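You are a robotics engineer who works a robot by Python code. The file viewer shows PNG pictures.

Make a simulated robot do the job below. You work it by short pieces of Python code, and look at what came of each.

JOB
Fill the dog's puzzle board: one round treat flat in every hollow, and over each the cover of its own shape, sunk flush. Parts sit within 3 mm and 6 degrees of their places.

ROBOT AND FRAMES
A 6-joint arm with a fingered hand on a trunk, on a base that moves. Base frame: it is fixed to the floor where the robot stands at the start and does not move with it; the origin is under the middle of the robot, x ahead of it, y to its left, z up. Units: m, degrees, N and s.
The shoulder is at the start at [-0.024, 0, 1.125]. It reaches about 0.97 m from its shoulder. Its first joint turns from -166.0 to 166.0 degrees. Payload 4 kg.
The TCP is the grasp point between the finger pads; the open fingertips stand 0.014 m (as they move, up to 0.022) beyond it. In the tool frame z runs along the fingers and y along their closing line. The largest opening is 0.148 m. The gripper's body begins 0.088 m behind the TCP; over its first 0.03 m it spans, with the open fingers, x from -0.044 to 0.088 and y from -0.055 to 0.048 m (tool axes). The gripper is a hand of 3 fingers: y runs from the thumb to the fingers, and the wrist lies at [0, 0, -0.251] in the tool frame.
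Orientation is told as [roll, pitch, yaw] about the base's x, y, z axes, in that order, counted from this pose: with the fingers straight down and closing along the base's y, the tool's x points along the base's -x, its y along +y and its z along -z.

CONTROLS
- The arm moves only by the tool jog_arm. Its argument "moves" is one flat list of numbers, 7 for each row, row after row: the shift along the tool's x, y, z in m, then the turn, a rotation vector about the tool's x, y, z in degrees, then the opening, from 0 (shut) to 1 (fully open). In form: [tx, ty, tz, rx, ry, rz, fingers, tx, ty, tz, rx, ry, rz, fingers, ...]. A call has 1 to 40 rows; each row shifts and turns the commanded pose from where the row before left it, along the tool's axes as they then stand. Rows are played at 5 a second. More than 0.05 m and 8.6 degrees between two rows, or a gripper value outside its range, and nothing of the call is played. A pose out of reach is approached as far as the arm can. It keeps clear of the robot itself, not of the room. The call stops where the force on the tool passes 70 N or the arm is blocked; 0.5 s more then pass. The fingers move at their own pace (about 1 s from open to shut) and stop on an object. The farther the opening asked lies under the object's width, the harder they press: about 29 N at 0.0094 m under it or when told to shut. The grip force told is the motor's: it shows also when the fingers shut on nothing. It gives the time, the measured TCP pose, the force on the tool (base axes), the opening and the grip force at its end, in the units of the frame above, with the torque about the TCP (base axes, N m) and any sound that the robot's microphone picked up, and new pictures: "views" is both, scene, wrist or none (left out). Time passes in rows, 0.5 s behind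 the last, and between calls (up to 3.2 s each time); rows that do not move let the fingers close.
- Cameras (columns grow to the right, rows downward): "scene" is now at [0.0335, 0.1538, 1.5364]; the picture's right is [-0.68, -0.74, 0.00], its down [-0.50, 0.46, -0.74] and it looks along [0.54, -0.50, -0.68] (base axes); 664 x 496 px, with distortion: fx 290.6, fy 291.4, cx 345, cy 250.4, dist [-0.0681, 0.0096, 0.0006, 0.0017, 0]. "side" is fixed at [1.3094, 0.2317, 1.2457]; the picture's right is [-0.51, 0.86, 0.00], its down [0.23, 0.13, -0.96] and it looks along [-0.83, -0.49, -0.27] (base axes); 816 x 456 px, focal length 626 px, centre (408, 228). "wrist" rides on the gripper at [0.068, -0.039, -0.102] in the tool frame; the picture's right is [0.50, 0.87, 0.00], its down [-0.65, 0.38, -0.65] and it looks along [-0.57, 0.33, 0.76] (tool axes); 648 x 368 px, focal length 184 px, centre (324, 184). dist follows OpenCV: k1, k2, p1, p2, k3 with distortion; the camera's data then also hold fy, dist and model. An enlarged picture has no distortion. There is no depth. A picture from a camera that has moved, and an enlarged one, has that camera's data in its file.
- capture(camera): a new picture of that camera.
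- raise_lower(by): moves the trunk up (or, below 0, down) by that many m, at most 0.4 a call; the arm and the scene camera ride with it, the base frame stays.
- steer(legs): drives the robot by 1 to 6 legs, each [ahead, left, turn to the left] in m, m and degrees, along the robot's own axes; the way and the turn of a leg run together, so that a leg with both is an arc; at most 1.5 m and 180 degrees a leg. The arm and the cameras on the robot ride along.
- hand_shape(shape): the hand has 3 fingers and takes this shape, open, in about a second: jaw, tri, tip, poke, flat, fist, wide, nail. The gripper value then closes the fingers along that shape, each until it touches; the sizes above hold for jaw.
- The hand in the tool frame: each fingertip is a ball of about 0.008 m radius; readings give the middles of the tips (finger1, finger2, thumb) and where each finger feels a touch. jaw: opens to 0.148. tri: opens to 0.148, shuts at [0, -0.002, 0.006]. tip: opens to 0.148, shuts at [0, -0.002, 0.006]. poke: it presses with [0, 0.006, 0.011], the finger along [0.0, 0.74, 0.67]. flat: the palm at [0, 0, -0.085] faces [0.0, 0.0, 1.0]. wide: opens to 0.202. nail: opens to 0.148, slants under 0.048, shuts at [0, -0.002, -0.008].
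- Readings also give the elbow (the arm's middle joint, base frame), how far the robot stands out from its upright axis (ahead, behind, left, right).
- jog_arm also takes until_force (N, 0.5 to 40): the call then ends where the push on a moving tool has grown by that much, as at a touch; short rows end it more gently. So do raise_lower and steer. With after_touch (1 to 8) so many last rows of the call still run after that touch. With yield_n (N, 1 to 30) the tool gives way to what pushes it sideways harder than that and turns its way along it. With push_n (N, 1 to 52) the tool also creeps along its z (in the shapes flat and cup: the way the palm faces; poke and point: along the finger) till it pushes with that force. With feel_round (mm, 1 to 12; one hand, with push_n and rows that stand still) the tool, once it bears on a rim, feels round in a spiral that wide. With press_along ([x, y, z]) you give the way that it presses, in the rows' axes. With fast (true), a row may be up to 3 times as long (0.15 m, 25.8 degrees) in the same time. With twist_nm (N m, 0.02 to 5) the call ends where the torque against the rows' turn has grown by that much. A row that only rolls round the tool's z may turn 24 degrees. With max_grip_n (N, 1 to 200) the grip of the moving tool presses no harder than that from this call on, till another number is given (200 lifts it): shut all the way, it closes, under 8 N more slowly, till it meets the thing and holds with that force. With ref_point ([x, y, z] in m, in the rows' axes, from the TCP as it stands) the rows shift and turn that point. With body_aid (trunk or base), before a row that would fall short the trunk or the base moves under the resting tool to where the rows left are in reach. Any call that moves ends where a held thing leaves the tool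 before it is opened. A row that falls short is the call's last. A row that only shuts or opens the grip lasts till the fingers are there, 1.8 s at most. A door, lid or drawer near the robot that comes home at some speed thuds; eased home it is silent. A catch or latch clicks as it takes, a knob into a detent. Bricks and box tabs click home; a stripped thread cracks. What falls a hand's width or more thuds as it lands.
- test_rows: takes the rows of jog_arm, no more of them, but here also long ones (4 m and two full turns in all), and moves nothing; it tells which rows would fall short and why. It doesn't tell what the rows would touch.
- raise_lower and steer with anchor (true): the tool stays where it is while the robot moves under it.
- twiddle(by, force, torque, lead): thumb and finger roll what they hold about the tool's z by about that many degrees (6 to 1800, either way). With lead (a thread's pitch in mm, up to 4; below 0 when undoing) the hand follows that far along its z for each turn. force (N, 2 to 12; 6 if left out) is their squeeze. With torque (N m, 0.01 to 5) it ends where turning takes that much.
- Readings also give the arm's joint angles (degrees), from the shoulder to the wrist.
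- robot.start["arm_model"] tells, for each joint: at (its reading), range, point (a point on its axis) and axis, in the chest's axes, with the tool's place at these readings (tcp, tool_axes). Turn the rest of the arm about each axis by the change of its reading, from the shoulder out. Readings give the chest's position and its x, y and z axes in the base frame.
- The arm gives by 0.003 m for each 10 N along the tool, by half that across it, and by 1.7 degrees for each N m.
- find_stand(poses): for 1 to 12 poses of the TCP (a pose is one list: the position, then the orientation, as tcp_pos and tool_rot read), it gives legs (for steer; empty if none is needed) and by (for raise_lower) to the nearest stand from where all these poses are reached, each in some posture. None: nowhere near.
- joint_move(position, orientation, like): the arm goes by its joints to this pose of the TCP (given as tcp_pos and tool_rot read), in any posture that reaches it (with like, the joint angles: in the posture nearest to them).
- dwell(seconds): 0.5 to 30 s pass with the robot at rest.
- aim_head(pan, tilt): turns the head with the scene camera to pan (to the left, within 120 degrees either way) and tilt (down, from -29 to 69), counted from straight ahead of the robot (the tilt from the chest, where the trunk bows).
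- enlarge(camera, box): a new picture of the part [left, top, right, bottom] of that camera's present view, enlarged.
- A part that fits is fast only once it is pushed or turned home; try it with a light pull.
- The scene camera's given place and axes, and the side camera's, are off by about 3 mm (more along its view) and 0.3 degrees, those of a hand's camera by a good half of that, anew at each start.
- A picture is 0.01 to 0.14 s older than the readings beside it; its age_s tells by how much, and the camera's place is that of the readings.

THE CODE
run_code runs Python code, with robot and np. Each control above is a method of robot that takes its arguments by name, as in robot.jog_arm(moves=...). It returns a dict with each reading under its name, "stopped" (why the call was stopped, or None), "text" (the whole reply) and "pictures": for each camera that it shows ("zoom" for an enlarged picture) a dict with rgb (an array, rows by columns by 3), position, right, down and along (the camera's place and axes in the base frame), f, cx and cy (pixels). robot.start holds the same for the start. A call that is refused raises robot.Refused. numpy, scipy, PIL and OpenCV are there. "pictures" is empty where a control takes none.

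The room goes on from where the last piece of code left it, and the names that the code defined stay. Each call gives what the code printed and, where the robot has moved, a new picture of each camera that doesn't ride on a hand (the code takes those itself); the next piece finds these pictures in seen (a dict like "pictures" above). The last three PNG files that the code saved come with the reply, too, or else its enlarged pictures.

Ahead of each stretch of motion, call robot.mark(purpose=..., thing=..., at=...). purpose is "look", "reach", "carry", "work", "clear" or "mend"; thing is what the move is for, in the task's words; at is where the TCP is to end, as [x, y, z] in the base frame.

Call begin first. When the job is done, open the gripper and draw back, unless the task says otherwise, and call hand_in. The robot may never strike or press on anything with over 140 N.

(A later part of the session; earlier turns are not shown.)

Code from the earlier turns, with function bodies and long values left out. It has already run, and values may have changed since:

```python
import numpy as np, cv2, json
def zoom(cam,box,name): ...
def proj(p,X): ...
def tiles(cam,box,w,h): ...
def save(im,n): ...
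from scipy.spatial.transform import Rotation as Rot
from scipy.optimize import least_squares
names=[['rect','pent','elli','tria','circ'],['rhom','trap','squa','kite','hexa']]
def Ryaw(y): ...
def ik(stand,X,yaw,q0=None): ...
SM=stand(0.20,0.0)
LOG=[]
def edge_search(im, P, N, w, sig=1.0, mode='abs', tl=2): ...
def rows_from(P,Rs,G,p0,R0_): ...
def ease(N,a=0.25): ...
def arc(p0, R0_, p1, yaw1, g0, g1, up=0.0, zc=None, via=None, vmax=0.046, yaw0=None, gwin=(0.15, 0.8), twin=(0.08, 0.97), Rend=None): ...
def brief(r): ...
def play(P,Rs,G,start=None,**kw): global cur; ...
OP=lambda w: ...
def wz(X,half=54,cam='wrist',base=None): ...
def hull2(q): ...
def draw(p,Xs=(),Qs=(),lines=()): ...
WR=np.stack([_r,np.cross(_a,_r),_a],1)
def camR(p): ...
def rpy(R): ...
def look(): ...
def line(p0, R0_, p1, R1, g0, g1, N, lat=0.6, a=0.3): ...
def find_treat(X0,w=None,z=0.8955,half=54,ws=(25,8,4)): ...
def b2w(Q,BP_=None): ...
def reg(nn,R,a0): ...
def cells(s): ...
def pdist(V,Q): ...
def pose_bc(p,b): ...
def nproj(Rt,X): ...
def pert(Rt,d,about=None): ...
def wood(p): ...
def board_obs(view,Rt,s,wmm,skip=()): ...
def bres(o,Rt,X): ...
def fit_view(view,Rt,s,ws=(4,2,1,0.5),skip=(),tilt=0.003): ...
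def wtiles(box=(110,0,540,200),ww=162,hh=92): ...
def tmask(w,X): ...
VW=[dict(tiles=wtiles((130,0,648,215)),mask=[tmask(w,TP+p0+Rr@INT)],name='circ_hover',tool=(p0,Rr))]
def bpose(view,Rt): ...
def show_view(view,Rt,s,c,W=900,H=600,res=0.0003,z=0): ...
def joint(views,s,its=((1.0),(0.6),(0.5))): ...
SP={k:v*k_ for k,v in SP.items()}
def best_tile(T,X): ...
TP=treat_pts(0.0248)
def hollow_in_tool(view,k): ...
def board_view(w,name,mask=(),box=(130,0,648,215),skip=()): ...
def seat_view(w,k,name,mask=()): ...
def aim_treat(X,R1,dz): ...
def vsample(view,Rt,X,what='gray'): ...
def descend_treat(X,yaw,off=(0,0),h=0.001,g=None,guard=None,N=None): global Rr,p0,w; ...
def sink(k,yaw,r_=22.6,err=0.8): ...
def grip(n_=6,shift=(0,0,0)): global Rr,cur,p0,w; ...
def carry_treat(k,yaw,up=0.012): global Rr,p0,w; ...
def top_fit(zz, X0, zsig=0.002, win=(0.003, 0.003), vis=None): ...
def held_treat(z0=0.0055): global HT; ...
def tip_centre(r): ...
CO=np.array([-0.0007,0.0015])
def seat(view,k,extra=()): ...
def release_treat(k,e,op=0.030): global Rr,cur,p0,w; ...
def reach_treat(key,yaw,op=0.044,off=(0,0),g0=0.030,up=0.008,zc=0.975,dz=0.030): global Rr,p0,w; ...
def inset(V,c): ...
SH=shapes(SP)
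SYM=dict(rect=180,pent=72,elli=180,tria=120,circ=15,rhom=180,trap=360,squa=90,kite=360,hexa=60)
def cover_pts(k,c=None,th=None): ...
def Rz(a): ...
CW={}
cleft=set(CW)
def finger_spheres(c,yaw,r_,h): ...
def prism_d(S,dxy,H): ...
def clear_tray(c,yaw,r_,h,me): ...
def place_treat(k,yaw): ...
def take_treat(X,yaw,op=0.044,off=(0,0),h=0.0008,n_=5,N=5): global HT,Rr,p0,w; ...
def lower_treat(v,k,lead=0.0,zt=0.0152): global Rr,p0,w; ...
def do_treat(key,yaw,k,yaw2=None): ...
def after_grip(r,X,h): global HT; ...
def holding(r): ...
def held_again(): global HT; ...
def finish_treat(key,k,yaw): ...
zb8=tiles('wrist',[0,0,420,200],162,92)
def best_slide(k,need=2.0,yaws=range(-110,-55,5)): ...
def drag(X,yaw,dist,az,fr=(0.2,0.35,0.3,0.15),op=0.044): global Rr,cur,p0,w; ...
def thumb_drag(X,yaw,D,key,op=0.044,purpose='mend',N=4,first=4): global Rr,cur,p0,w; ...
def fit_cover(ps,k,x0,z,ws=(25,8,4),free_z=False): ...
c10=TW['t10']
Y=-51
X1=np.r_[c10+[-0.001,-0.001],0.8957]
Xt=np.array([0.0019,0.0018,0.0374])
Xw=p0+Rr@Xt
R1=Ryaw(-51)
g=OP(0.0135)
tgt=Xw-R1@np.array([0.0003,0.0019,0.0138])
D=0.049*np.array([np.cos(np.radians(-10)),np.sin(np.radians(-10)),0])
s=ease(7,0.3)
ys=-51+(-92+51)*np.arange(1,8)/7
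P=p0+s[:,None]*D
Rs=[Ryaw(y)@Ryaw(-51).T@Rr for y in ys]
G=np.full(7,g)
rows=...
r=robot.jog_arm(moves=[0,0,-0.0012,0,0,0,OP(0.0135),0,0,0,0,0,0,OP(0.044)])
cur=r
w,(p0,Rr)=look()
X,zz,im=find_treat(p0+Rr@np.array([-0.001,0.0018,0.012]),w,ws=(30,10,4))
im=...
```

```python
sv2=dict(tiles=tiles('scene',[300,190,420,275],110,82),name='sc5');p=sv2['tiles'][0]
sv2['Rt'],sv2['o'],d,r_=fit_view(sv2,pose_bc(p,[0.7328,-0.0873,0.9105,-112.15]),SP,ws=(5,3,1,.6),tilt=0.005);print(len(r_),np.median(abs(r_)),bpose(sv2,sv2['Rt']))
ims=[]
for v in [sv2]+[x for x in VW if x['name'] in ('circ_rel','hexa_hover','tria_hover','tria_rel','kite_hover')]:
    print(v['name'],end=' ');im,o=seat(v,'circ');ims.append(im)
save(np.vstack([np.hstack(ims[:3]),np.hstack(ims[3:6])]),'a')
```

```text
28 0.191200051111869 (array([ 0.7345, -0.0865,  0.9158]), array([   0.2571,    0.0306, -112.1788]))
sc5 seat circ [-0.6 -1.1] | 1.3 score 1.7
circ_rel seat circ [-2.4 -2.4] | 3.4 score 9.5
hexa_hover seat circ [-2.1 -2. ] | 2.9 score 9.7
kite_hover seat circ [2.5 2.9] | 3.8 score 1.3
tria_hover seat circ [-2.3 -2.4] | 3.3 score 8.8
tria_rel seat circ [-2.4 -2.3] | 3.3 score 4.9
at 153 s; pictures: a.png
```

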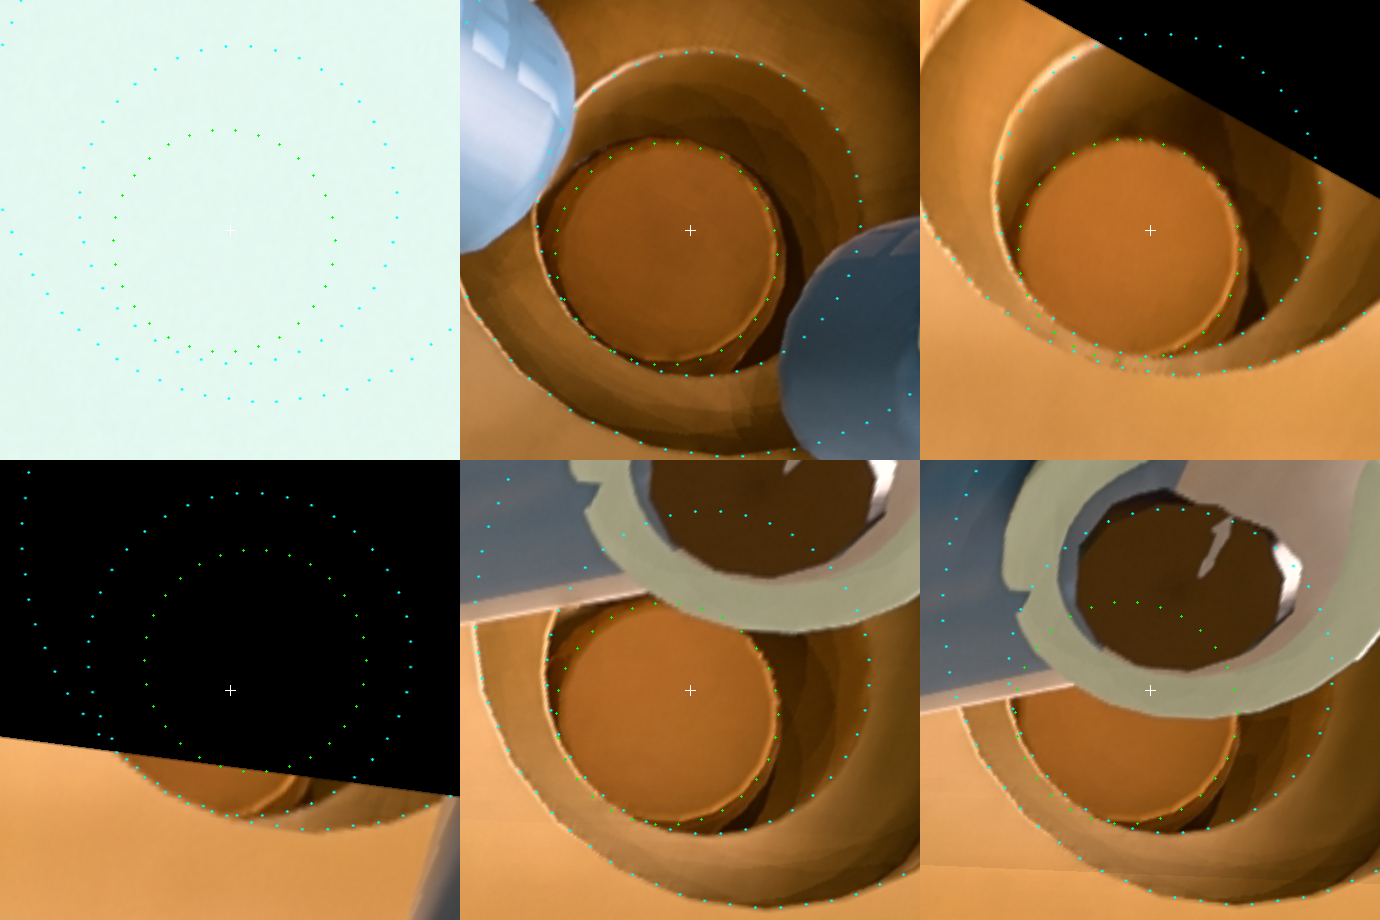

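```python
BP=np.array([0.7376,-0.0825,0.9148,-112.18])
Y=-38;R1=Ryaw(Y);F1=np.array([0.0437+0.0013-0.0007,0.0252+0.0008+0.0015,0.0157])
u44=np.array([0.72,0.69]);cp=b2w(cells(SP)['circ']/1000-0.003*u44)[0]
tgt=cp-R1@F1+[0,0,0.012];print(tgt,ik((SM[0],SM[1],-19.9),tgt,Y))
robot.mark(purpose='mend',thing='treat in the round hollow: nudge it to the middle',at=[tgt[0],tgt[1],0.918])
P,Rs,G=arc(p0,Rr,tgt,Y,OP(0.030),OP(0.085),up=0.008,zc=0.975,gwin=(0.2,0.201))
r=play(P,Rs,G,start=(p0,Rr));w,(p0,Rr)=look()
v=board_view(w,'nudge_hover',box=(200,0,648,215));ht=hollow_in_tool(v,'circ');print('hollow in tool',ht)
im,o=seat(v,'circ');save(im,'a');save(cv2.resize(w['rgb'],None,fx=1.5,fy=1.5),'b');zoom('side',[260,250,380,330],'c')
```

```text
[ 0.7328 -0.3012  0.9425] (array([  3.1638,  40.4774,  74.3395,   0.4924,  57.5984, -75.2978]), np.float64(8.415296439607831e-09))
{'t': 155.6, 'stopped': None, 'tcp_pos': [0.7345, -0.3026, 0.9425], 'tool_rot': [0.1, -0.1, -37.7], 'wrist_force': [-0.3, 0.1, 0.0], 'opening': 0.0841, 'finger_force': 0.1} tips [[0.0439, 0.0247, 0.0057], [-0.0429, 0.0251, 0.0062], [-0.0001, -0.05, 0.0056]] q [3.2, 41.0, 0.0, 73.7, 0.5, 57.6, -75.6] chest [0.1364, -0.0502, 1.1302]
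   extra {"joints allow a turn about the tool's z of": [240.0, -90.0]}
   err mm [ 1.7 -1.4  0. ] rows 11
nudge_hover n 356 med 0.59 (array([ 0.7369, -0.0816,  0.9158]), array([   0.1594,    0.2402, -112.1362]))
hollow in tool [0.0446 0.0261 0.0265]
seat circ [-2.1 -2.3] | 3.1 score 8.6
at 156 s; pictures: scene, side, a.png, b.png, c.png
```

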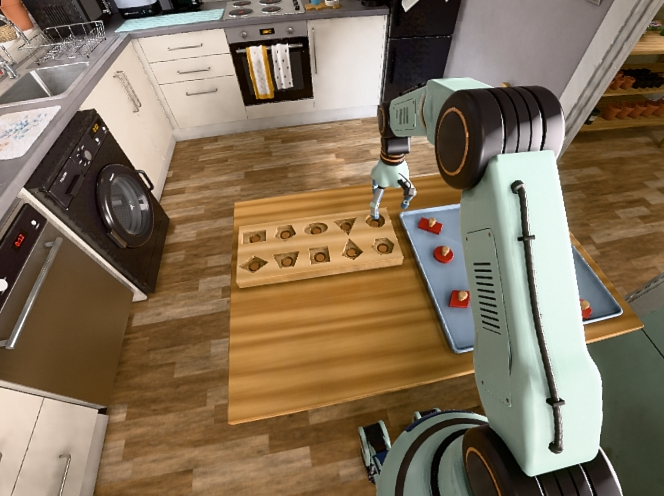

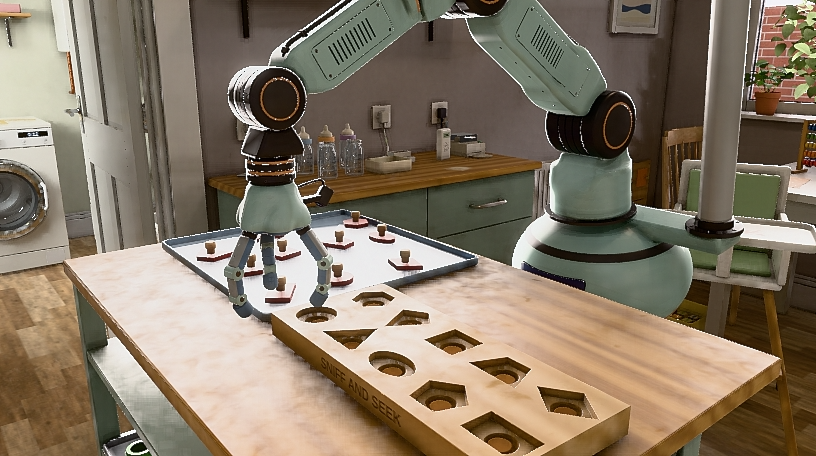

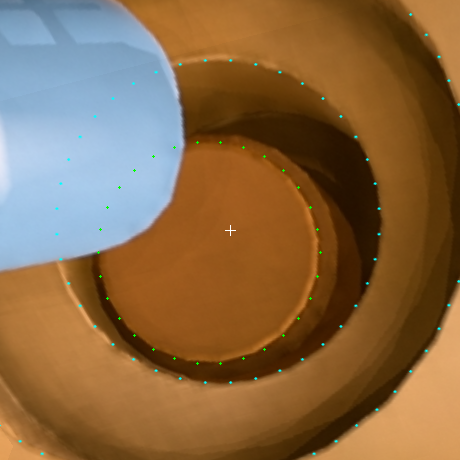

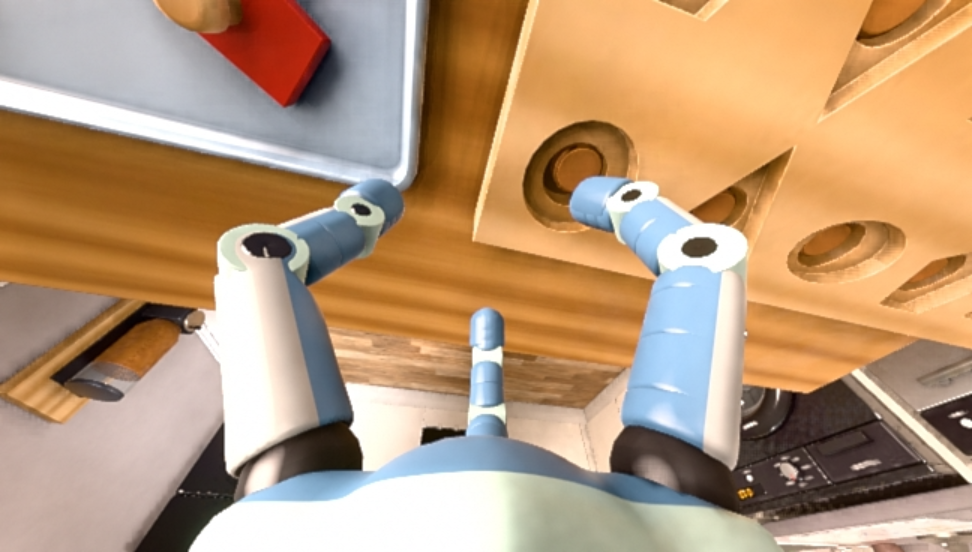

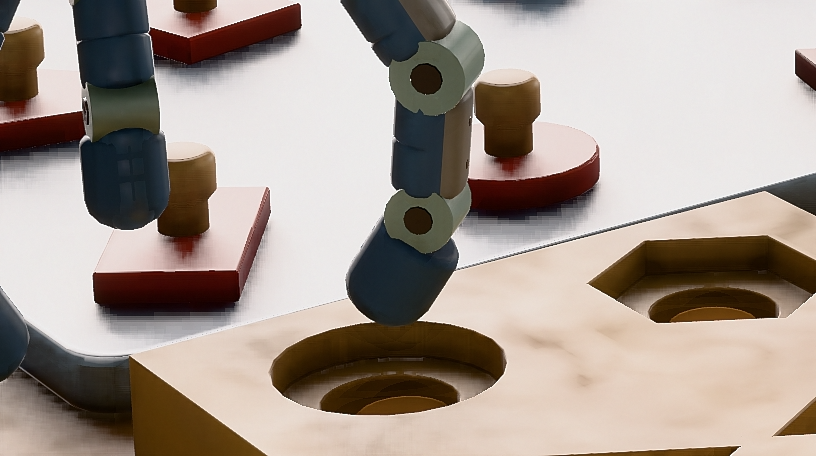

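```python
uw=Rz(BP[3])@np.r_[u44,0];g=OP(0.085)
tgt=p0+Rr@(ht-F1+[0,0,0.012+0.0004])-0.0022*uw
P,Rs,G=line(p0,Rr,tgt,Rr,g,g,5,lat=0.5);r=play(P,Rs,G,start=(p0,Rr))
Dt=Rr.T@uw*0.0052
rows=[0,0,0,0,0,0,g]*(2 if r['wrist_force'][2]<1.5 else 0)+[float(x) for f in (0.3,0.4,0.3) for x in [*(Dt*f),0,0,0,g]]
r=robot.jog_arm(moves=rows,push_n=3);cur=r;LOG.append(r);brief(r)
w,(p0,Rr)=look();v=board_view(w,'nudge_end',box=(200,0,648,215));print('hollow in tool',hollow_in_tool(v,'circ'))
im,o=seat(v,'circ');save(im,'a');zoom('side',[270,280,370,336],'c')
```

```text
{'t': 156.9, 'stopped': None, 'tcp_pos': [0.7321, -0.2997, 0.9186], 'tool_rot': [0.0, -0.1, -37.8], 'wrist_force': [-1.0, 0.0, -0.7], 'opening': 0.0841, 'finger_force': 0.1} tips [[0.0439, 0.0247, 0.0057], [-0.0429, 0.0251, 0.0062], [-0.0001, -0.05, 0.0056]] q [3.0, 42.4, 0.0, 75.2, 0.4, 54.8, -75.3] chest [0.1364, -0.0503, 1.1302]
   extra {"joints allow a turn about the tool's z of": [240.0, -90.0]}
   err mm [-0.6  1.4  0.1] rows 5
{'t': 158.4, 'stopped': None, 'tcp_pos': [0.7343, -0.3056, 0.9184], 'tool_rot': [0.4, -0.2, -37.9], 'wrist_force': [-0.1, 1.1, 4.1], 'opening': 0.0851, 'finger_force': 0.0} tips [[0.0454, 0.0262, 0.0061], [-0.0429, 0.0251, 0.0062], [-0.0001, -0.05, 0.0056]] q [3.5, 43.0, 0.0, 74.2, 1.0, 55.1, -76.2] chest [0.1361, -0.0501, 1.1302]
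   extra {'touch': [[0.0475, 0.0253, 0.0149], None, None], "joints allow a turn about the tool's z of": [240.0, -90.0]}
nudge_end n 263 med 0.67 (array([ 0.736 , -0.0803,  0.9151]), array([   0.0462,    0.2459, -112.0938]))
hollow in tool [0.0459 0.0279 0.0028]
seat circ [-1.5 -1.5] | 2.1 score 7.7
at 159 s; pictures: scene, side, a.png, c.png
```

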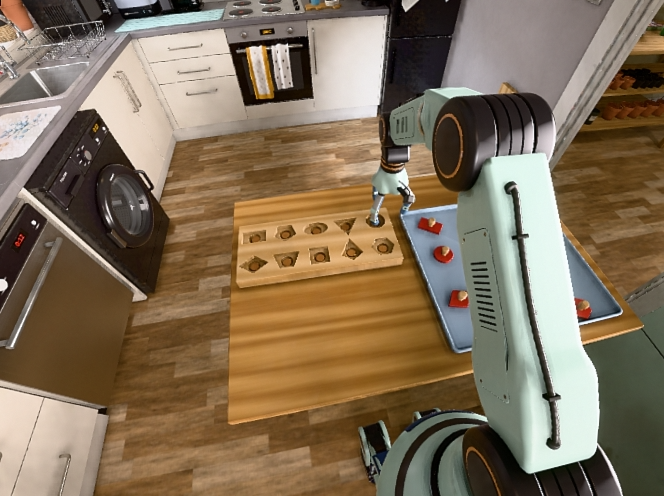

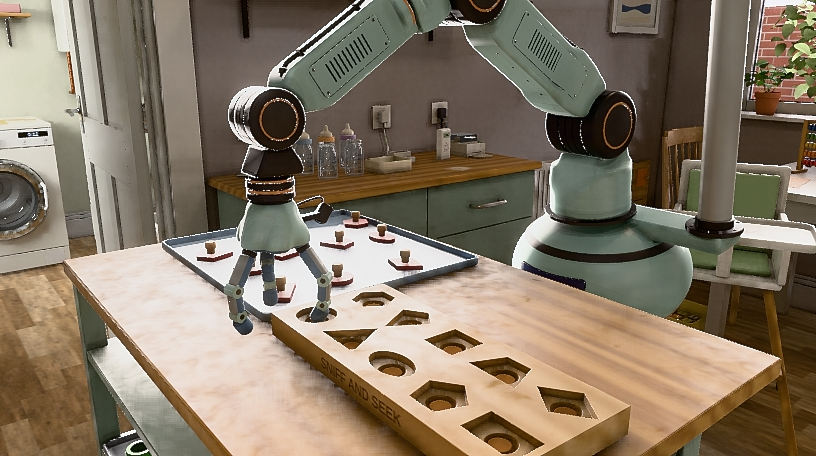

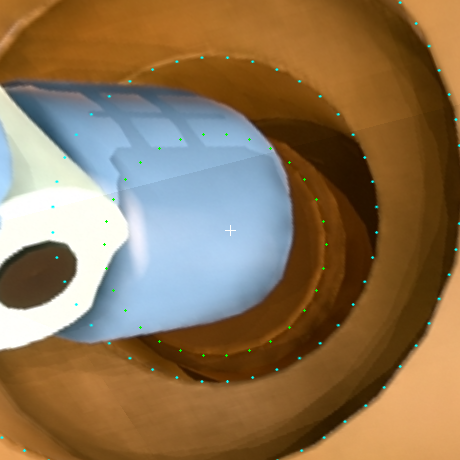

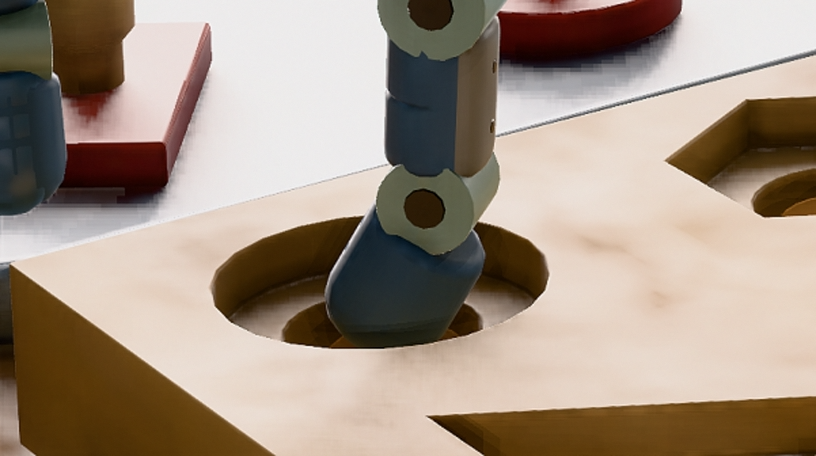

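```python
left=set()
KN=np.array([-0.0012,0.002,0.0227])     # cover top, under the knob, in the tool (as the wrist camera sees it) when gripped
ZC=0.8935
def wrap(a,m): return (a+m/2)%m-m/2
def reach_cover(k,yaw,g0,up=0.012,zc=0.985,op=0.034,gw=0.25):
    global w,p0,Rr
    tgt=np.r_[CW[k][:2],ZC]-Ryaw(yaw)@KN+[0,0,0.024]
    robot.mark(purpose='reach',thing=NAME[k]+' cover',at=[tgt[0],tgt[1],tgt[2]-0.024])
    P,Rs,G=arc(p0,Rr,tgt,yaw,OP(g0),OP(op),up=up,zc=zc,gwin=(gw,gw+0.001))
    r=play(P,Rs,G,start=(p0,Rr));w,(p0,Rr)=look()
    ps=cover_tiles(np.r_[CW[k][:2],ZC])
    x,Qs,s,M=fit_cover(ps,k,CW[k],ZC,ws=(30,12,4),free_z=True);print(k,'cover',x,'was',CW[k],'sd',np.round(np.std(s.fun),2),len(s.fun))
    CW[k]=x[:3];return x,draw(ps[0],[M],Qs)
def cover_tiles(X): return [wz(X,half=81,base=w)]
NAME=dict(rect='rectangle',pent='pentagon',elli='oval',tria='triangle',circ='round',rhom='rhombus',trap='trapezoid',squa='square',kite='kite',hexa='hexagon')
x,im=reach_cover('rect',-45,0.085,up=0.018,zc=0.965,gw=0.35);save(im,'a')
sv2=dict(tiles=tiles('scene',[230,200,410,290],110,82),name='sc5');p=sv2['tiles'][0]
sv2['Rt'],sv2['o'],d,r_=fit_view(sv2,pose_bc(p,[0.7328,-0.0873,0.9105,-112.15]),SP,ws=(5,3,1,.6),tilt=0.005);print(len(r_),np.median(abs(r_)),bpose(sv2,sv2['Rt']))
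ims=[cv2.resize(seat(sv2,k)[0],(270,270),interpolation=cv2.INTER_AREA) for row in names for k in row]
save(np.vstack([np.hstack(ims[:5]),np.hstack(ims[5:])]),'b')
```

```text
{'t': 160.6, 'stopped': None, 'tcp_pos': [0.6286, -0.395, 0.9387], 'tool_rot': [0.0, -0.3, -45.1], 'wrist_force': [0.4, 0.4, -0.5], 'opening': 0.0337, 'finger_force': 0.0} tips [[0.019, 0.0112, 0.0047], [-0.0199, 0.0124, 0.0046], [0.0005, -0.0238, 0.0058]] q [16.2, 34.5, 0.0, 87.4, 2.6, 50.5, -82.5] chest [0.1362, -0.0502, 1.1302]
   extra {"joints allow a turn about the tool's z of": [250.0, -90.0]}
   err mm [ 1.2 -3.2 -1.5] rows 8
rect cover [ 0.6342 -0.3908 33.0301  0.8916] was [ 0.6297 -0.3912 33.1634] sd 0.54 170
1234 0.26683591213091007 (array([ 0.7353, -0.0874,  0.9123]), array([  -0.2905,   -0.2873, -112.2236]))
seat rect [ 2.2 -0.2] | 2.2 score 9.5
seat pent [-0.3  0.9] | 0.9 score 9.3
seat elli [ 1.3 -1.6] | 2.1 score 9.4
seat tria [-1.2 -0.2] | 1.2 score 9.4
seat circ [-1.2 -1.2] | 1.7 score 9.3
seat rhom [0.  0.6] | 0.6 score 8.4
seat trap [-1.1  0.3] | 1.1 score 9.0
seat squa [ 1.2 -0.3] | 1.2 score 8.9
seat kite [-0.6  1.1] | 1.3 score 9.9
seat hexa [-0.2  0.5] | 0.5 score 9.6
at 161 s; pictures: scene, side, a.png, b.png
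```

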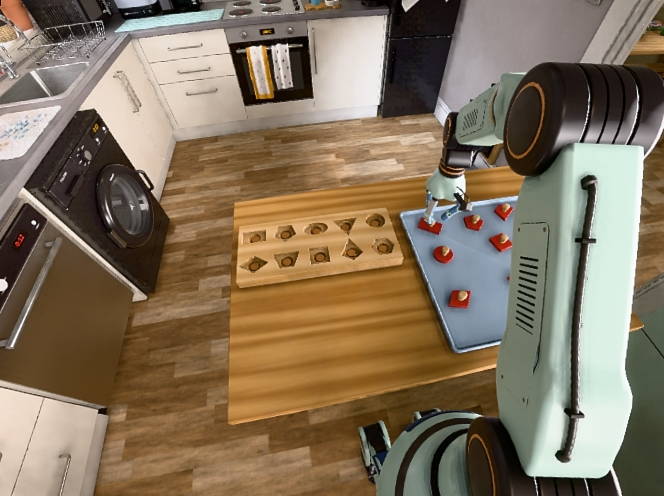

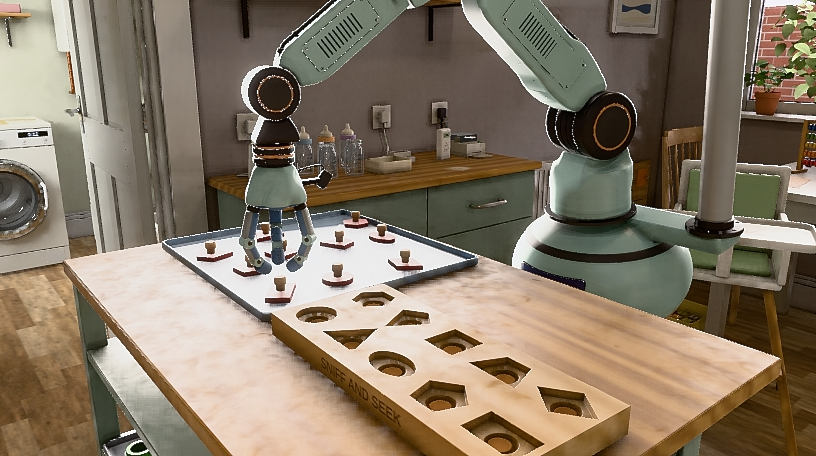

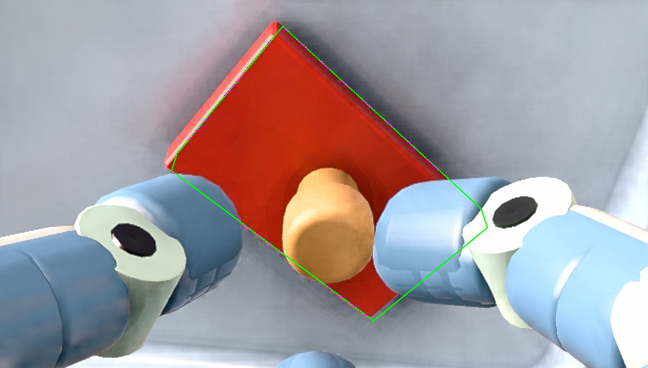

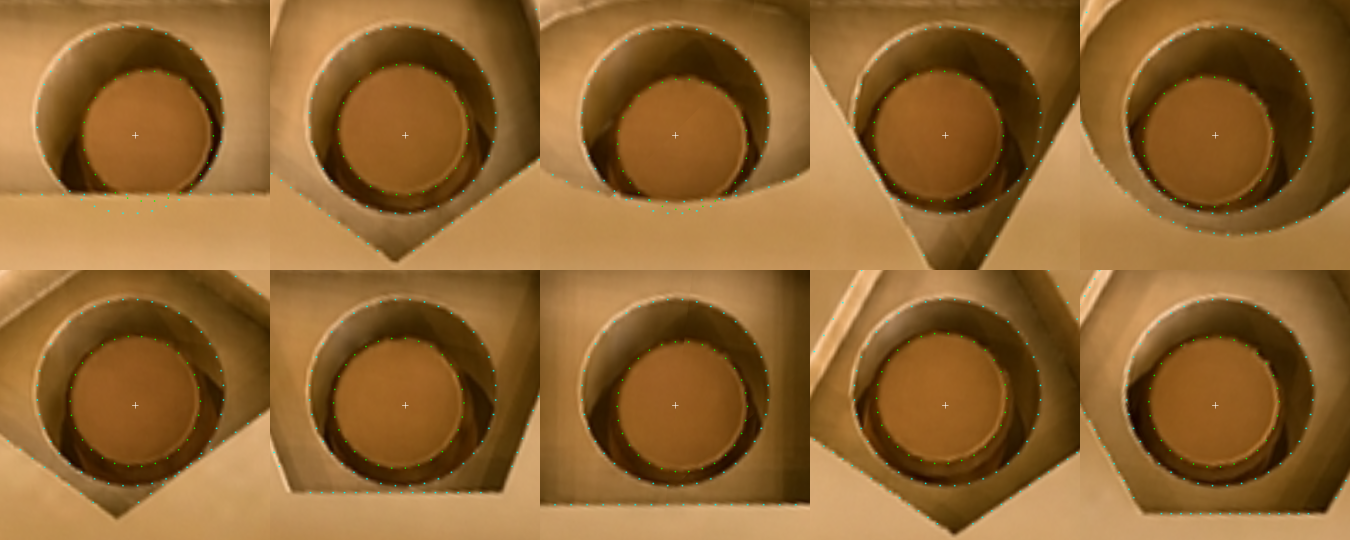

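```python
CH=0.7;CLR=1.4;CTH=9.0
def cover_pts(k,c=None,th=None,ch=None):
    c=CLR if c is None else c;th=CTH if th is None else th;ch=CH if ch is None else ch
    A=inset(SH[k],c);B=inset(SH[k],c+ch)
    return np.vstack([np.c_[V,np.full(len(V),z)] for V,z in ((B,0),(A,-ch),(A,-th+ch),(B,-th))])/1000
def red_contour(p,near):
    I=cv2.GaussianBlur(p['rgb'].astype(np.float32),(0,0),0.8)+8;R,G,B=I[...,0],I[...,1],I[...,2]
    m=((R-G)/(R+G)>0.13+0.9*np.clip((G-B)/(G+B),0,0.28))&(R>40)
    m=cv2.morphologyEx(m.astype(np.uint8),cv2.MORPH_OPEN,np.ones((2,2),np.uint8))
    m=cv2.morphologyEx(m,cv2.MORPH_CLOSE,cv2.getStructuringElement(cv2.MORPH_ELLIPSE,(11,11)))
    reg_=np.zeros_like(m);cv2.fillPoly(reg_,[near.astype(np.int32)],1);reg_=cv2.dilate(reg_,np.ones((61,61),np.uint8));m&=reg_
    cs,_=cv2.findContours(m,cv2.RETR_EXTERNAL,cv2.CHAIN_APPROX_NONE);Q=[];Ns=[]
    g=cv2.GaussianBlur(m.astype(np.float32),(0,0),3);gx=cv2.Sobel(g,cv2.CV_32F,1,0);gy=cv2.Sobel(g,cv2.CV_32F,0,1)
    for c in cs:
        if cv2.contourArea(c)<150: continue
        Q.append(c[::2,0].astype(float))
    Q=np.vstack(Q);H,W=m.shape;Q=Q[(Q[:,0]>5)&(Q[:,0]<W-6)&(Q[:,1]>5)&(Q[:,1]<H-6)]
    N=-np.c_[gx[Q[:,1].astype(int),Q[:,0].astype(int)],gy[Q[:,1].astype(int),Q[:,0].astype(int)]];N/=np.linalg.norm(N,axis=1)[:,None]+1e-9
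    o,e,ok=edge_search(p['rgb'],Q,N,3,sig=0.8,tl=1);Q=Q+np.where(ok,o,0.5)[:,None]*N+0.5
    return Q,N
def hdn(Hh,Q):
    t=np.roll(Hh,-1,0)-Hh;t/=np.linalg.norm(t,axis=1)[:,None];nn=np.stack([t[:,1],-t[:,0]],1);D=Q@nn.T-(Hh*nn).sum(1);i=D.argmax(1);return D[np.arange(len(Q)),i],nn[i]
def fit_red(ps,M,x0,prior=None,scales=(12,4,1.5,0.8)):
    x=np.array(x0,float);QN=[red_contour(p,hull2(proj(p,M(x)))) for p in ps]
    for fs in scales:
        for it in range(2):
            sel=[]
            for p,(Q,N) in zip(ps,QN):
                d,nn=hdn(hull2(proj(p,M(x))),Q);sel.append(Q[((N*nn).sum(1)>0.93)&(d>-4*fs-1)&(d<6*fs+3)])
            def f(x):
                X=M(x);r_=np.concatenate([hdn(hull2(proj(p,X)),Q)[0] for p,Q in zip(ps,sel)])
                r_=np.sign(r_)*fs*np.sqrt(np.log1p((r_/fs)**2))
                return r_ if prior is None else np.r_[r_,prior(x)*min(fs,2)]
            s=least_squares(f,x,x_scale=1e-3);x=s.x
    return x,sel,s
def fit_cover(ps,k,x0,z,ws=None,free_z=True):
    CPt=cover_pts(k);M=lambda x:CPt@Rz(x[2]*1e3).T+[x[0],x[1],x[3]]
    x,Qs,s=fit_red(ps,M,[x0[0],x0[1],x0[2]*1e-3,z],prior=lambda x:np.array([(x[3]-z)/0.0007]));return np.r_[x[:2],x[2]*1e3,x[3:]],Qs,s,M(x)
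ps=cover_tiles(np.r_[CW['rect'][:2],ZC]);x,Qs,s,M=fit_cover(ps,'rect',CW['rect'],ZC);print(x,np.std(s.fun),len(s.fun));save(draw(ps[0],[M],Qs),'a')
# shape parameters from this view and from the hexagon's
for k,pp,x0 in (('rect',ps,x),('hexa',[best_tile(zb8,np.r_[CW['hexa'][:2],ZC])],np.r_[CW['hexa'],ZC])):
    y,Q2,s2=fit_red(pp,lambda y:cover_pts(k,y[4]*1e3,9.0,y[5]*1e3)@Rz(y[2]*1e3).T+[y[0],y[1],y[3]],[x0[0],x0[1],x0[2]*1e-3,x0[3],0.0014,0.0007],prior=lambda y:np.array([(y[3]-ZC)/0.0002,(y[5]-0.0007)/0.0003]),scales=(4,1.5,.8));print(k,y*[1,1,1e3,1,1e3,1e3],np.std(s2.fun))
zoom('side',[255,262,315,310],'b')
```

```text
[ 0.6317 -0.3917 33.0167  0.8934] 0.34040553368619053 209
rect [ 0.6316 -0.3917 32.9988  0.8936  1.5615  0.3825] 0.3218346472816662
hexa [ 0.2397 -0.5267 42.2868  0.8935  1.0932  0.6999] 0.24147053185842549
at 161 s; pictures: a.png, b.png
```

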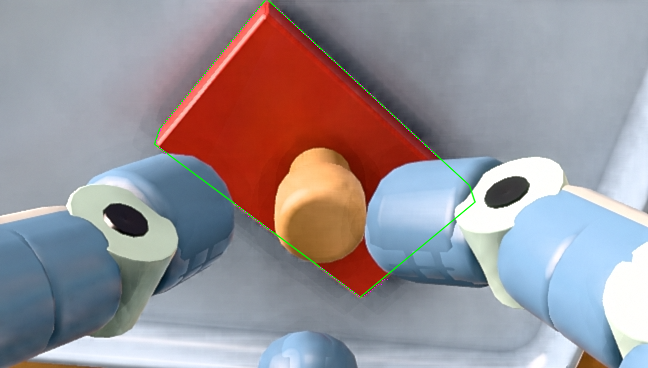

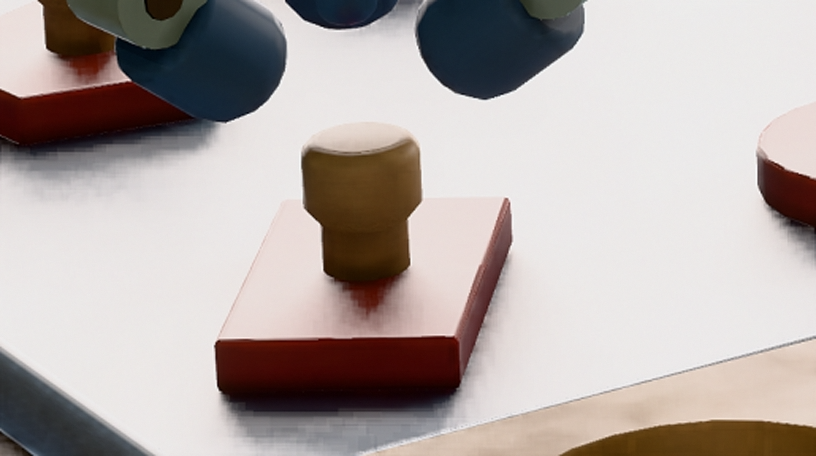

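```python
def cover_tiles(X):
    q=proj(w,X);out=[]
    for dy in (-24,20):
        l=int(np.clip(q[0]-81,0,648-162));t=int(np.clip(q[1]+dy-46,0,368-92));out.append(robot.enlarge(camera='wrist',box=[l,t,l+162,t+92])['pictures']['zoom'])
    return out
def fit_held(k,Ht,HR,tilt=0.01,zs=0.001):
    # pose of the cover in the tool frame (as the wrist camera sees it)
    ps=cover_tiles(p0+Rr@Ht);CPt=cover_pts(k)
    def T(x): return Ht+x[:3],Rot.from_rotvec(x[3:6]*17.45).as_matrix()@HR
    def M(x): t,R=T(x);return (CPt@R.T+t)@Rr.T+p0
    x,Qs,s=fit_red(ps,M,np.zeros(6),prior=lambda x:np.array([x[2]/zs,x[3]*17.45/tilt,x[4]*17.45/tilt])*1.5)
    t,R=T(x);up=R[:,2];J=s.jac;cov=np.linalg.inv(J.T@J)*(3*np.std(s.fun))**2
    print('held',k,np.round(t*1e3,1),'tilt in tool',np.round(np.degrees(up[:2]),1),'change',np.round(x*1e3,2),'sd',np.round(np.std(s.fun),2),len(s.fun),'+-',np.round(np.sqrt(np.diag(cov))*1e3,2))
    return t,R,np.vstack([draw(p,[M(x)],[Q]) for p,Q in zip(ps,Qs)])
def take_cover(k,x,yaw,op=0.034,n_=12):
    global w,p0,Rr,HC
    X=np.r_[x[:2],x[3]];R1=Ryaw(yaw);tgt=X-R1@KN
    P,Rs,G=line(p0,Rr,tgt,R1,OP(op),OP(op),4,lat=0.45,a=0.35)
    P=np.vstack([P,P[-1]]);Rs=Rs+[Rs[-1]];G=np.r_[G,0]
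    r=play(P,Rs,G,start=(p0,Rr),max_grip_n=n_);w,(p0,Rr)=look()
    ok=all(t is not None for t in r.get('touch',[None])) and 0.010<r['opening']<0.020
    t,R,im=fit_held(k,KN,Rr.T@Rz(x[2]));HC=(t,R);return ok,im
ok,im=take_cover('rect',x,-45);save(im,'a');zoom('side',[245,255,325,310],'b');print(ok)
```

```text
{'t': 163.2, 'stopped': None, 'tcp_pos': [0.6282, -0.3911, 0.9164], 'tool_rot': [-0.2, 0.0, -44.7], 'wrist_force': [-0.6, 0.7, -1.1], 'opening': 0.0171, 'finger_force': 11.7} tips [[0.0125, 0.0068, 0.0052], [-0.0123, 0.0076, 0.005], [-0.0004, -0.0141, 0.005]] q [15.8, 36.6, 0.0, 87.8, 2.6, 48.4, -82.6] chest [0.1364, -0.0503, 1.1302]
   extra {'touch': [[0.0091, 0.0044, 0.0056], [-0.0085, 0.0045, 0.0049], [-0.0006, -0.0093, 0.0052]], "joints allow a turn about the tool's z of": [250.0, -90.0]}
   err mm [-1.3  1.2  0.3] rows 5
held rect [ 0.3  0.9 21. ] tilt in tool [-0.1 -1.2] change [ 1.46 -1.14 -1.73 -1.02  0.26 -1.1 ] sd 0.37 261 +- [0.05 0.03 0.15 0.19 0.4  0.09]
True
at 163 s; pictures: scene, side, a.png, b.png
```

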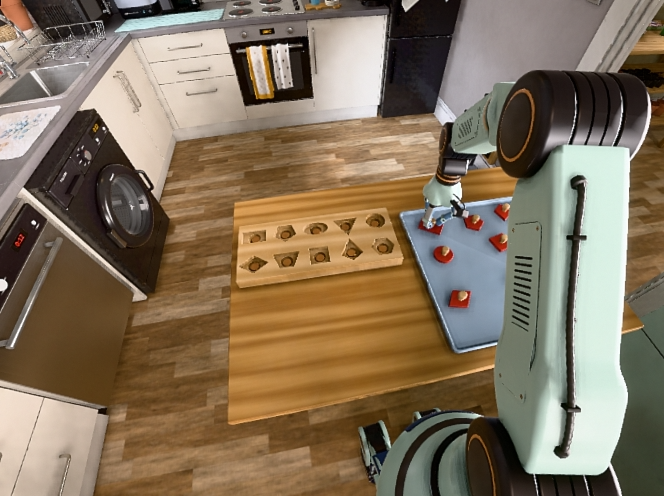

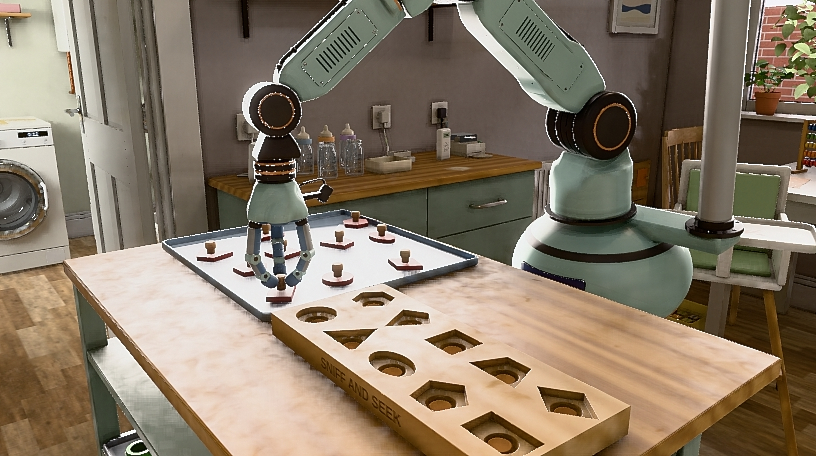

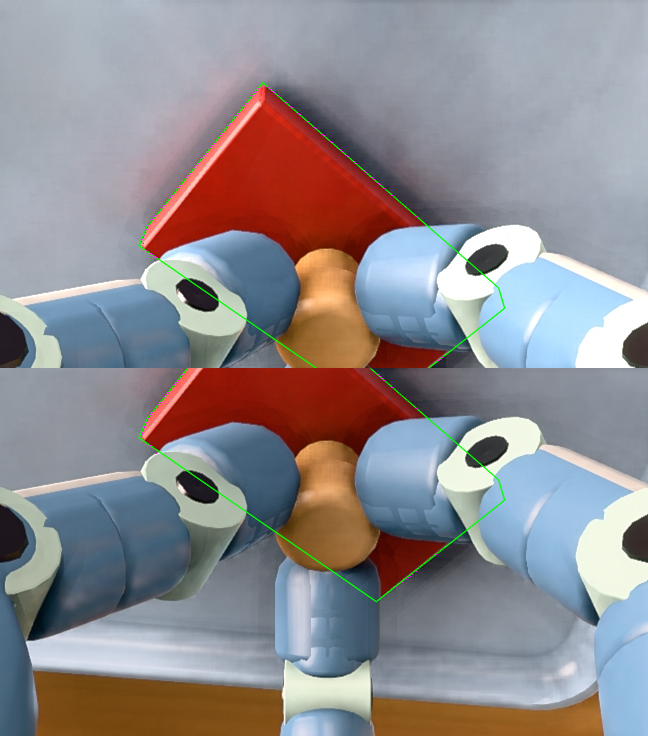

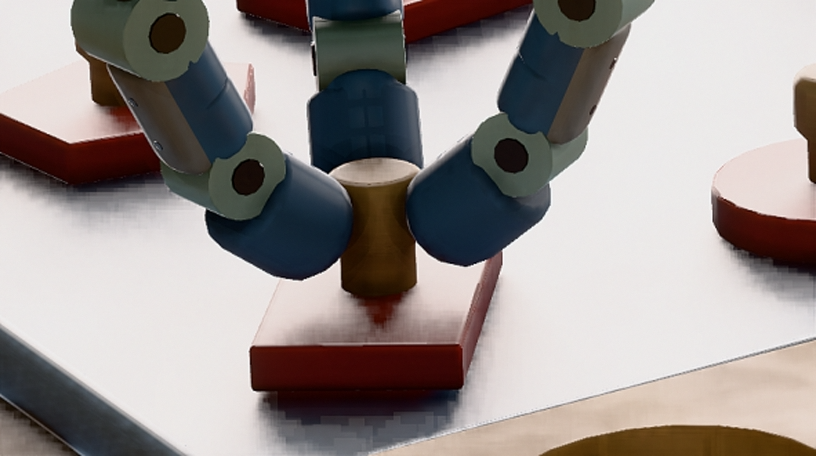

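```python
FILLED=set()
KP=np.vstack([np.c_[reg(16,0.0098,0),np.full(16,z)] for z in (0,0.022)])
def tyaw(R):
    y=rpy(R)[2]
    return y-360 if y>75 else y
def cover_board_view(k,name):
    t,R=HC;mask=[tmask(w,(np.vstack([cover_pts(k),KP])@R.T+t)@Rr.T+p0)]
    for f in FILLED:
        X=b2w(KP+np.r_[cells(SP)[f]/1000,0])
        if ((X-w['position'])@w['along']).min()>0.03: mask.append(tmask(w,X))
    return board_view(w,name,mask,box=(60,0,590,215),skip=['p'+f for f in FILLED])
def cover_err(v,k):
    # the cover's pose in its hollow's frame: bottom middle (mm), yaw and tilt (deg)
    Rb,tb=v['Rt'];Rbt=WR@Rb;ht=hollow_in_tool(v,k);t,R=HC
    Rel=Rbt.T@R;bot=Rbt.T@(t+R@np.array([0,0,-0.009])-ht);ya=np.degrees(np.arctan2(Rel[1,0],Rel[0,0]));dy=wrap(ya,SYM[k])
    V=(cover_pts(k)@R.T+t-ht)@Rbt*1000;low=V[len(V)//2:]
    gap=-pdist(SH[k],low[:len(low)//2,:2]).max()
    print('  cover in hollow: xyz',np.round(bot*1e3,2),'yaw',round(dy,2),'tilt',np.round(np.degrees(Rel[:2,2]),1),'least gap',round(gap,2),'lowest',round(low[:,2].min(),1))
    return dict(bot=bot,dy=dy,ya=ya,Rbt=Rbt,ht=ht,Rel=Rel,gap=gap,low=low[:,2].min())
def cover_goal(E,zb,level=0.7):
    # tool pose that puts the cover's bottom zb above the hollow's top, lined up
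    t,R=HC;up=E['Rel'][:,2];ax=np.cross(up,[0,0,1.])*level
    dR=E['Rbt']@(Rz(-E['dy'])@Rot.from_rotvec(ax).as_matrix())@E['Rbt'].T
    b=t+R@np.array([0,0,-0.009]);d=E['ht']+E['Rbt']@np.array([0,0,zb])-dR@b
    return p0+Rr@d,Rr@dR
def carry_cover(k,dyaw=None,hover=0.011,zc=1.0):
    global w,p0,Rr,HC
    t,R=HC;Rc=Rr@R;ya=np.degrees(np.arctan2(Rc[1,0],Rc[0,0]));d=wrap(BP[3]-ya,SYM[k])
    if dyaw is not None: d=dyaw+wrap(d-dyaw,SYM[k])
    yaw=tyaw(Rr)+d;h=b2w(cells(SP)[k]/1000)[0];tgt=h+[0,0,0.009+hover]-Ryaw(yaw)@t
    robot.mark(purpose='carry',thing=NAME[k]+' cover',at=[tgt[0],tgt[1],tgt[2]-hover-0.009])
    P,Rs,G=arc(p0,Rr,tgt,yaw,0,0,up=0.03,zc=zc,yaw0=tyaw(Rr),twin=(0.08,0.93));check_path(P,Rs,k)
    r=play(P,Rs,G,start=(p0,Rr));w,(p0,Rr)=look()
    if r['stopped'] or r['opening']<0.01: print('LOST?');return None,w['rgb']
    return measure_cover(k,k+'_chover')
def measure_cover(k,name):
    global HC
    t,R,im=fit_held(k,*HC,tilt=0.02);HC=(t,R);v=cover_board_view(k,name);return cover_err(v,k),im
def check_path(P,Rs,k=None):
    # least vertical room over knobs along the path (cover bottom or fingertips)
    Pf=np.vstack([np.linspace(a,b,6) for a,b in zip(P[:-1],P[1:])]);room=9
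    obs=[(CW[j][:2],ZC+0.022) for j in cleft if j!=k]+[(b2w(cells(SP)[j]/1000)[0,:2],BP[2]+0.022) for j in FILLED if j!=k]
    drop=0.031 if k else 0.016;rad=0.052 if k else 0.047
    for c,z in obs:
        m=np.linalg.norm(Pf[:,:2]-c,axis=1)<rad
        if m.any(): room=min(room,(Pf[m,2]-drop-z).min())
    print('room over knobs',round(room,3));assert room>0.008
E,im=carry_cover('rect');save(im,'a');zoom('side',[430,340,610,456],'b')
```

```text
room over knobs 9
{'t': 166.6, 'stopped': None, 'tcp_pos': [0.8418, 0.0577, 0.9549], 'tool_rot': [0.0, -0.1, -11.2], 'wrist_force': [0.3, -0.1, 0.3], 'opening': 0.0161, 'finger_force': 11.8} tips [[0.0122, 0.0072, 0.0051], [-0.012, 0.0068, 0.0056], [-0.0004, -0.0141, 0.005]] q [-30.4, 54.4, 0.0, 46.4, -4.1, 72.5, -67.3] chest [0.1364, -0.0504, 1.1302]
   extra {'touch': [[0.0074, 0.0051, 0.0051], [-0.0079, 0.0039, 0.0057], [-0.0002, -0.0087, 0.0056]], "joints allow a turn about the tool's z of": [240.0, -100.0]}
   err mm [-1.   2.5 -0.9] rows 15
held rect [-0.   1.  21.7] tilt in tool [-0.2 -1.1] change [-0.3   0.19  0.68  0.07  0.06  1.  ] sd 0.36 267 +- [0.05 0.03 0.17 0.18 0.49 0.1 ]
rect_chover n 274 med 0.33 (array([ 0.7376, -0.0824,  0.914 ]), array([  -0.0377,    0.1891, -112.2335]))
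  cover in hollow: xyz [-0.91 -0.53  9.99] yaw -1.27 tilt [0.8 0.3] least gap 0.09 lowest 9.5
at 167 s; pictures: scene, side, a.png, b.png
```

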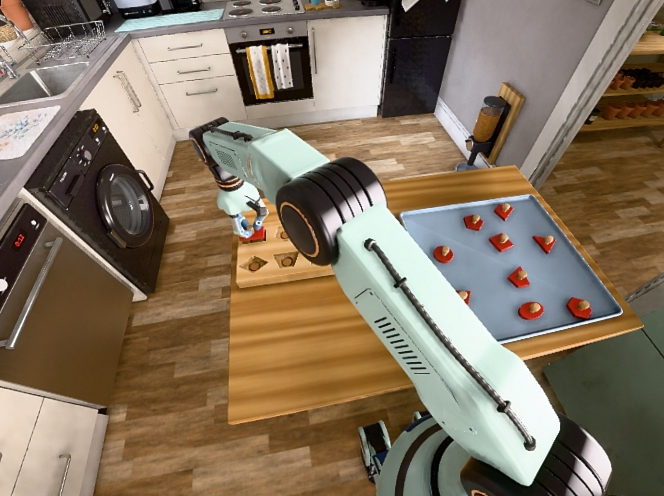

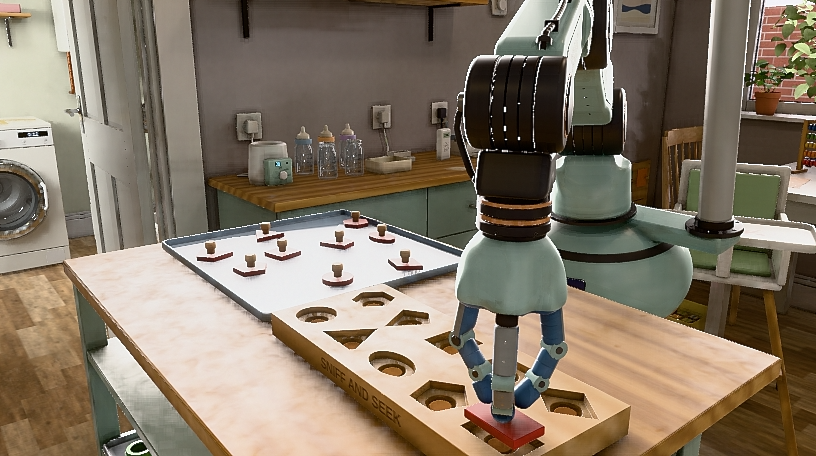

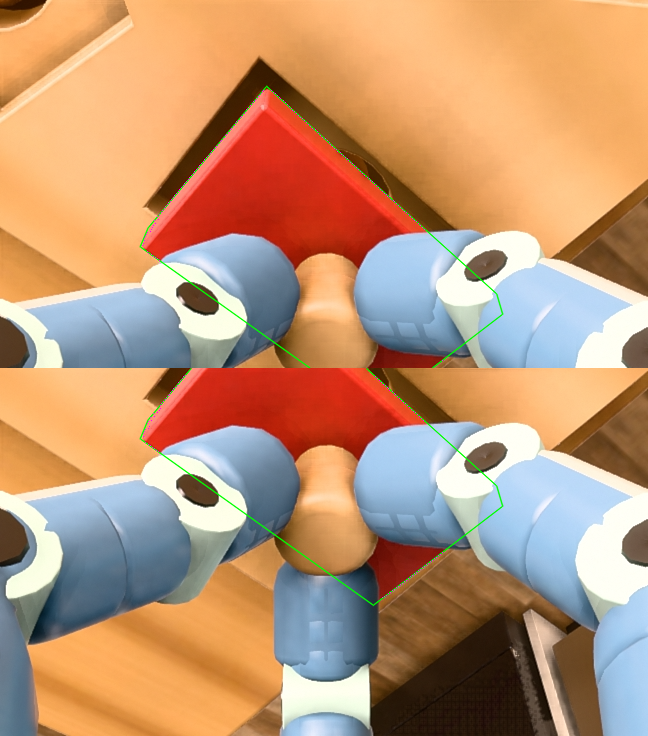

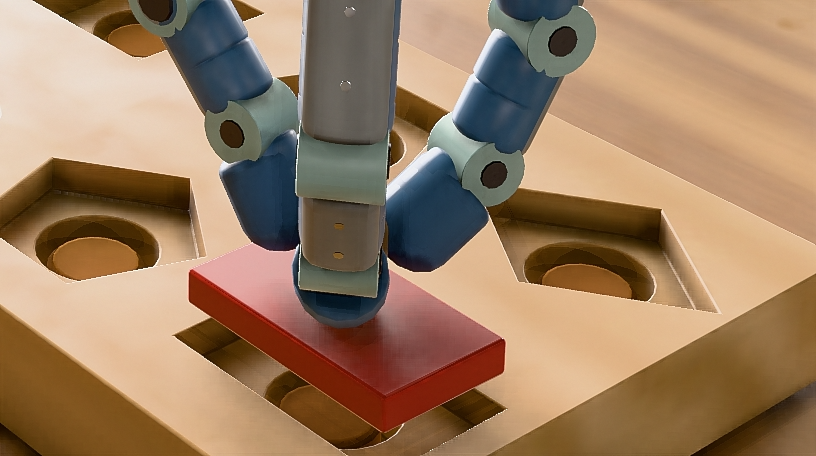

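```python
def lower_cover(k,E,zb=0.002):
    global w,p0,Rr
    tgt,R1=cover_goal(E,zb);P,Rs,G=line(p0,Rr,tgt,R1,0,0,3,lat=0.6)
    r=play(P,Rs,G,start=(p0,Rr));w,(p0,Rr)=look();return measure_cover(k,k+'_clow')
def sink_cover(k,E,gain=0.7):
    global w,p0,Rr
    E2=dict(E);tgt,R1=cover_goal(E,-0.009-0.0012,level=0.3);straight=p0+Rr@E['Rbt']@np.array([0,0,-0.0102-E['bot'][2]])
    tgt=straight+(tgt-straight)*gain
    P,Rs,G=line(p0,Rr,tgt,R1,0,0,4,lat=0.25,a=0)
    r=play(P,Rs,G,start=(p0,Rr),until_force=4.0);w,(p0,Rr)=look();return measure_cover(k,k+'_cin')
E,im=lower_cover('rect',E);save(im,'a')
if E['gap']>0.3:
    E,im=sink_cover('rect',E);save(im,'a')
zoom('side',[430,340,610,456],'b')
```

```text
{'t': 167.4, 'stopped': None, 'tcp_pos': [0.8425, 0.0556, 0.9482], 'tool_rot': [-0.6, -0.3, -9.9], 'wrist_force': [1.2, -0.8, 0.0], 'opening': 0.0161, 'finger_force': 11.6} tips [[0.0121, 0.0078, 0.0054], [-0.012, 0.0068, 0.0056], [-0.0004, -0.0141, 0.005]] q [-30.6, 54.7, 0.0, 47.2, -4.8, 71.4, -68.2] chest [0.1364, -0.0503, 1.1302]
   extra {'touch': [[0.0069, 0.0051, 0.0056], [-0.009, 0.0041, 0.0066], [-0.0009, -0.0085, 0.0046]], "joints allow a turn about the tool's z of": [240.0, -100.0]}
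   err mm [-0.2  0.4  1. ] rows 3
held rect [-0.1  1.  21.9] tilt in tool [-1.3 -0.9] change [-0.08 -0.06  0.22  0.28  1.17  2.73] sd 0.34 259 +- [0.05 0.03 0.16 0.16 0.44 0.09]
rect_clow n 264 med 0.27 (array([ 0.7391, -0.0826,  0.914 ]), array([   0.0284,    0.2261, -112.1065]))
  cover in hollow: xyz [-0.13 -0.2   2.12] yaw -2.72 tilt [-0.3  0.9] least gap -0.27 lowest 1.7
at 167 s; pictures: scene, side, a.png, b.png
```

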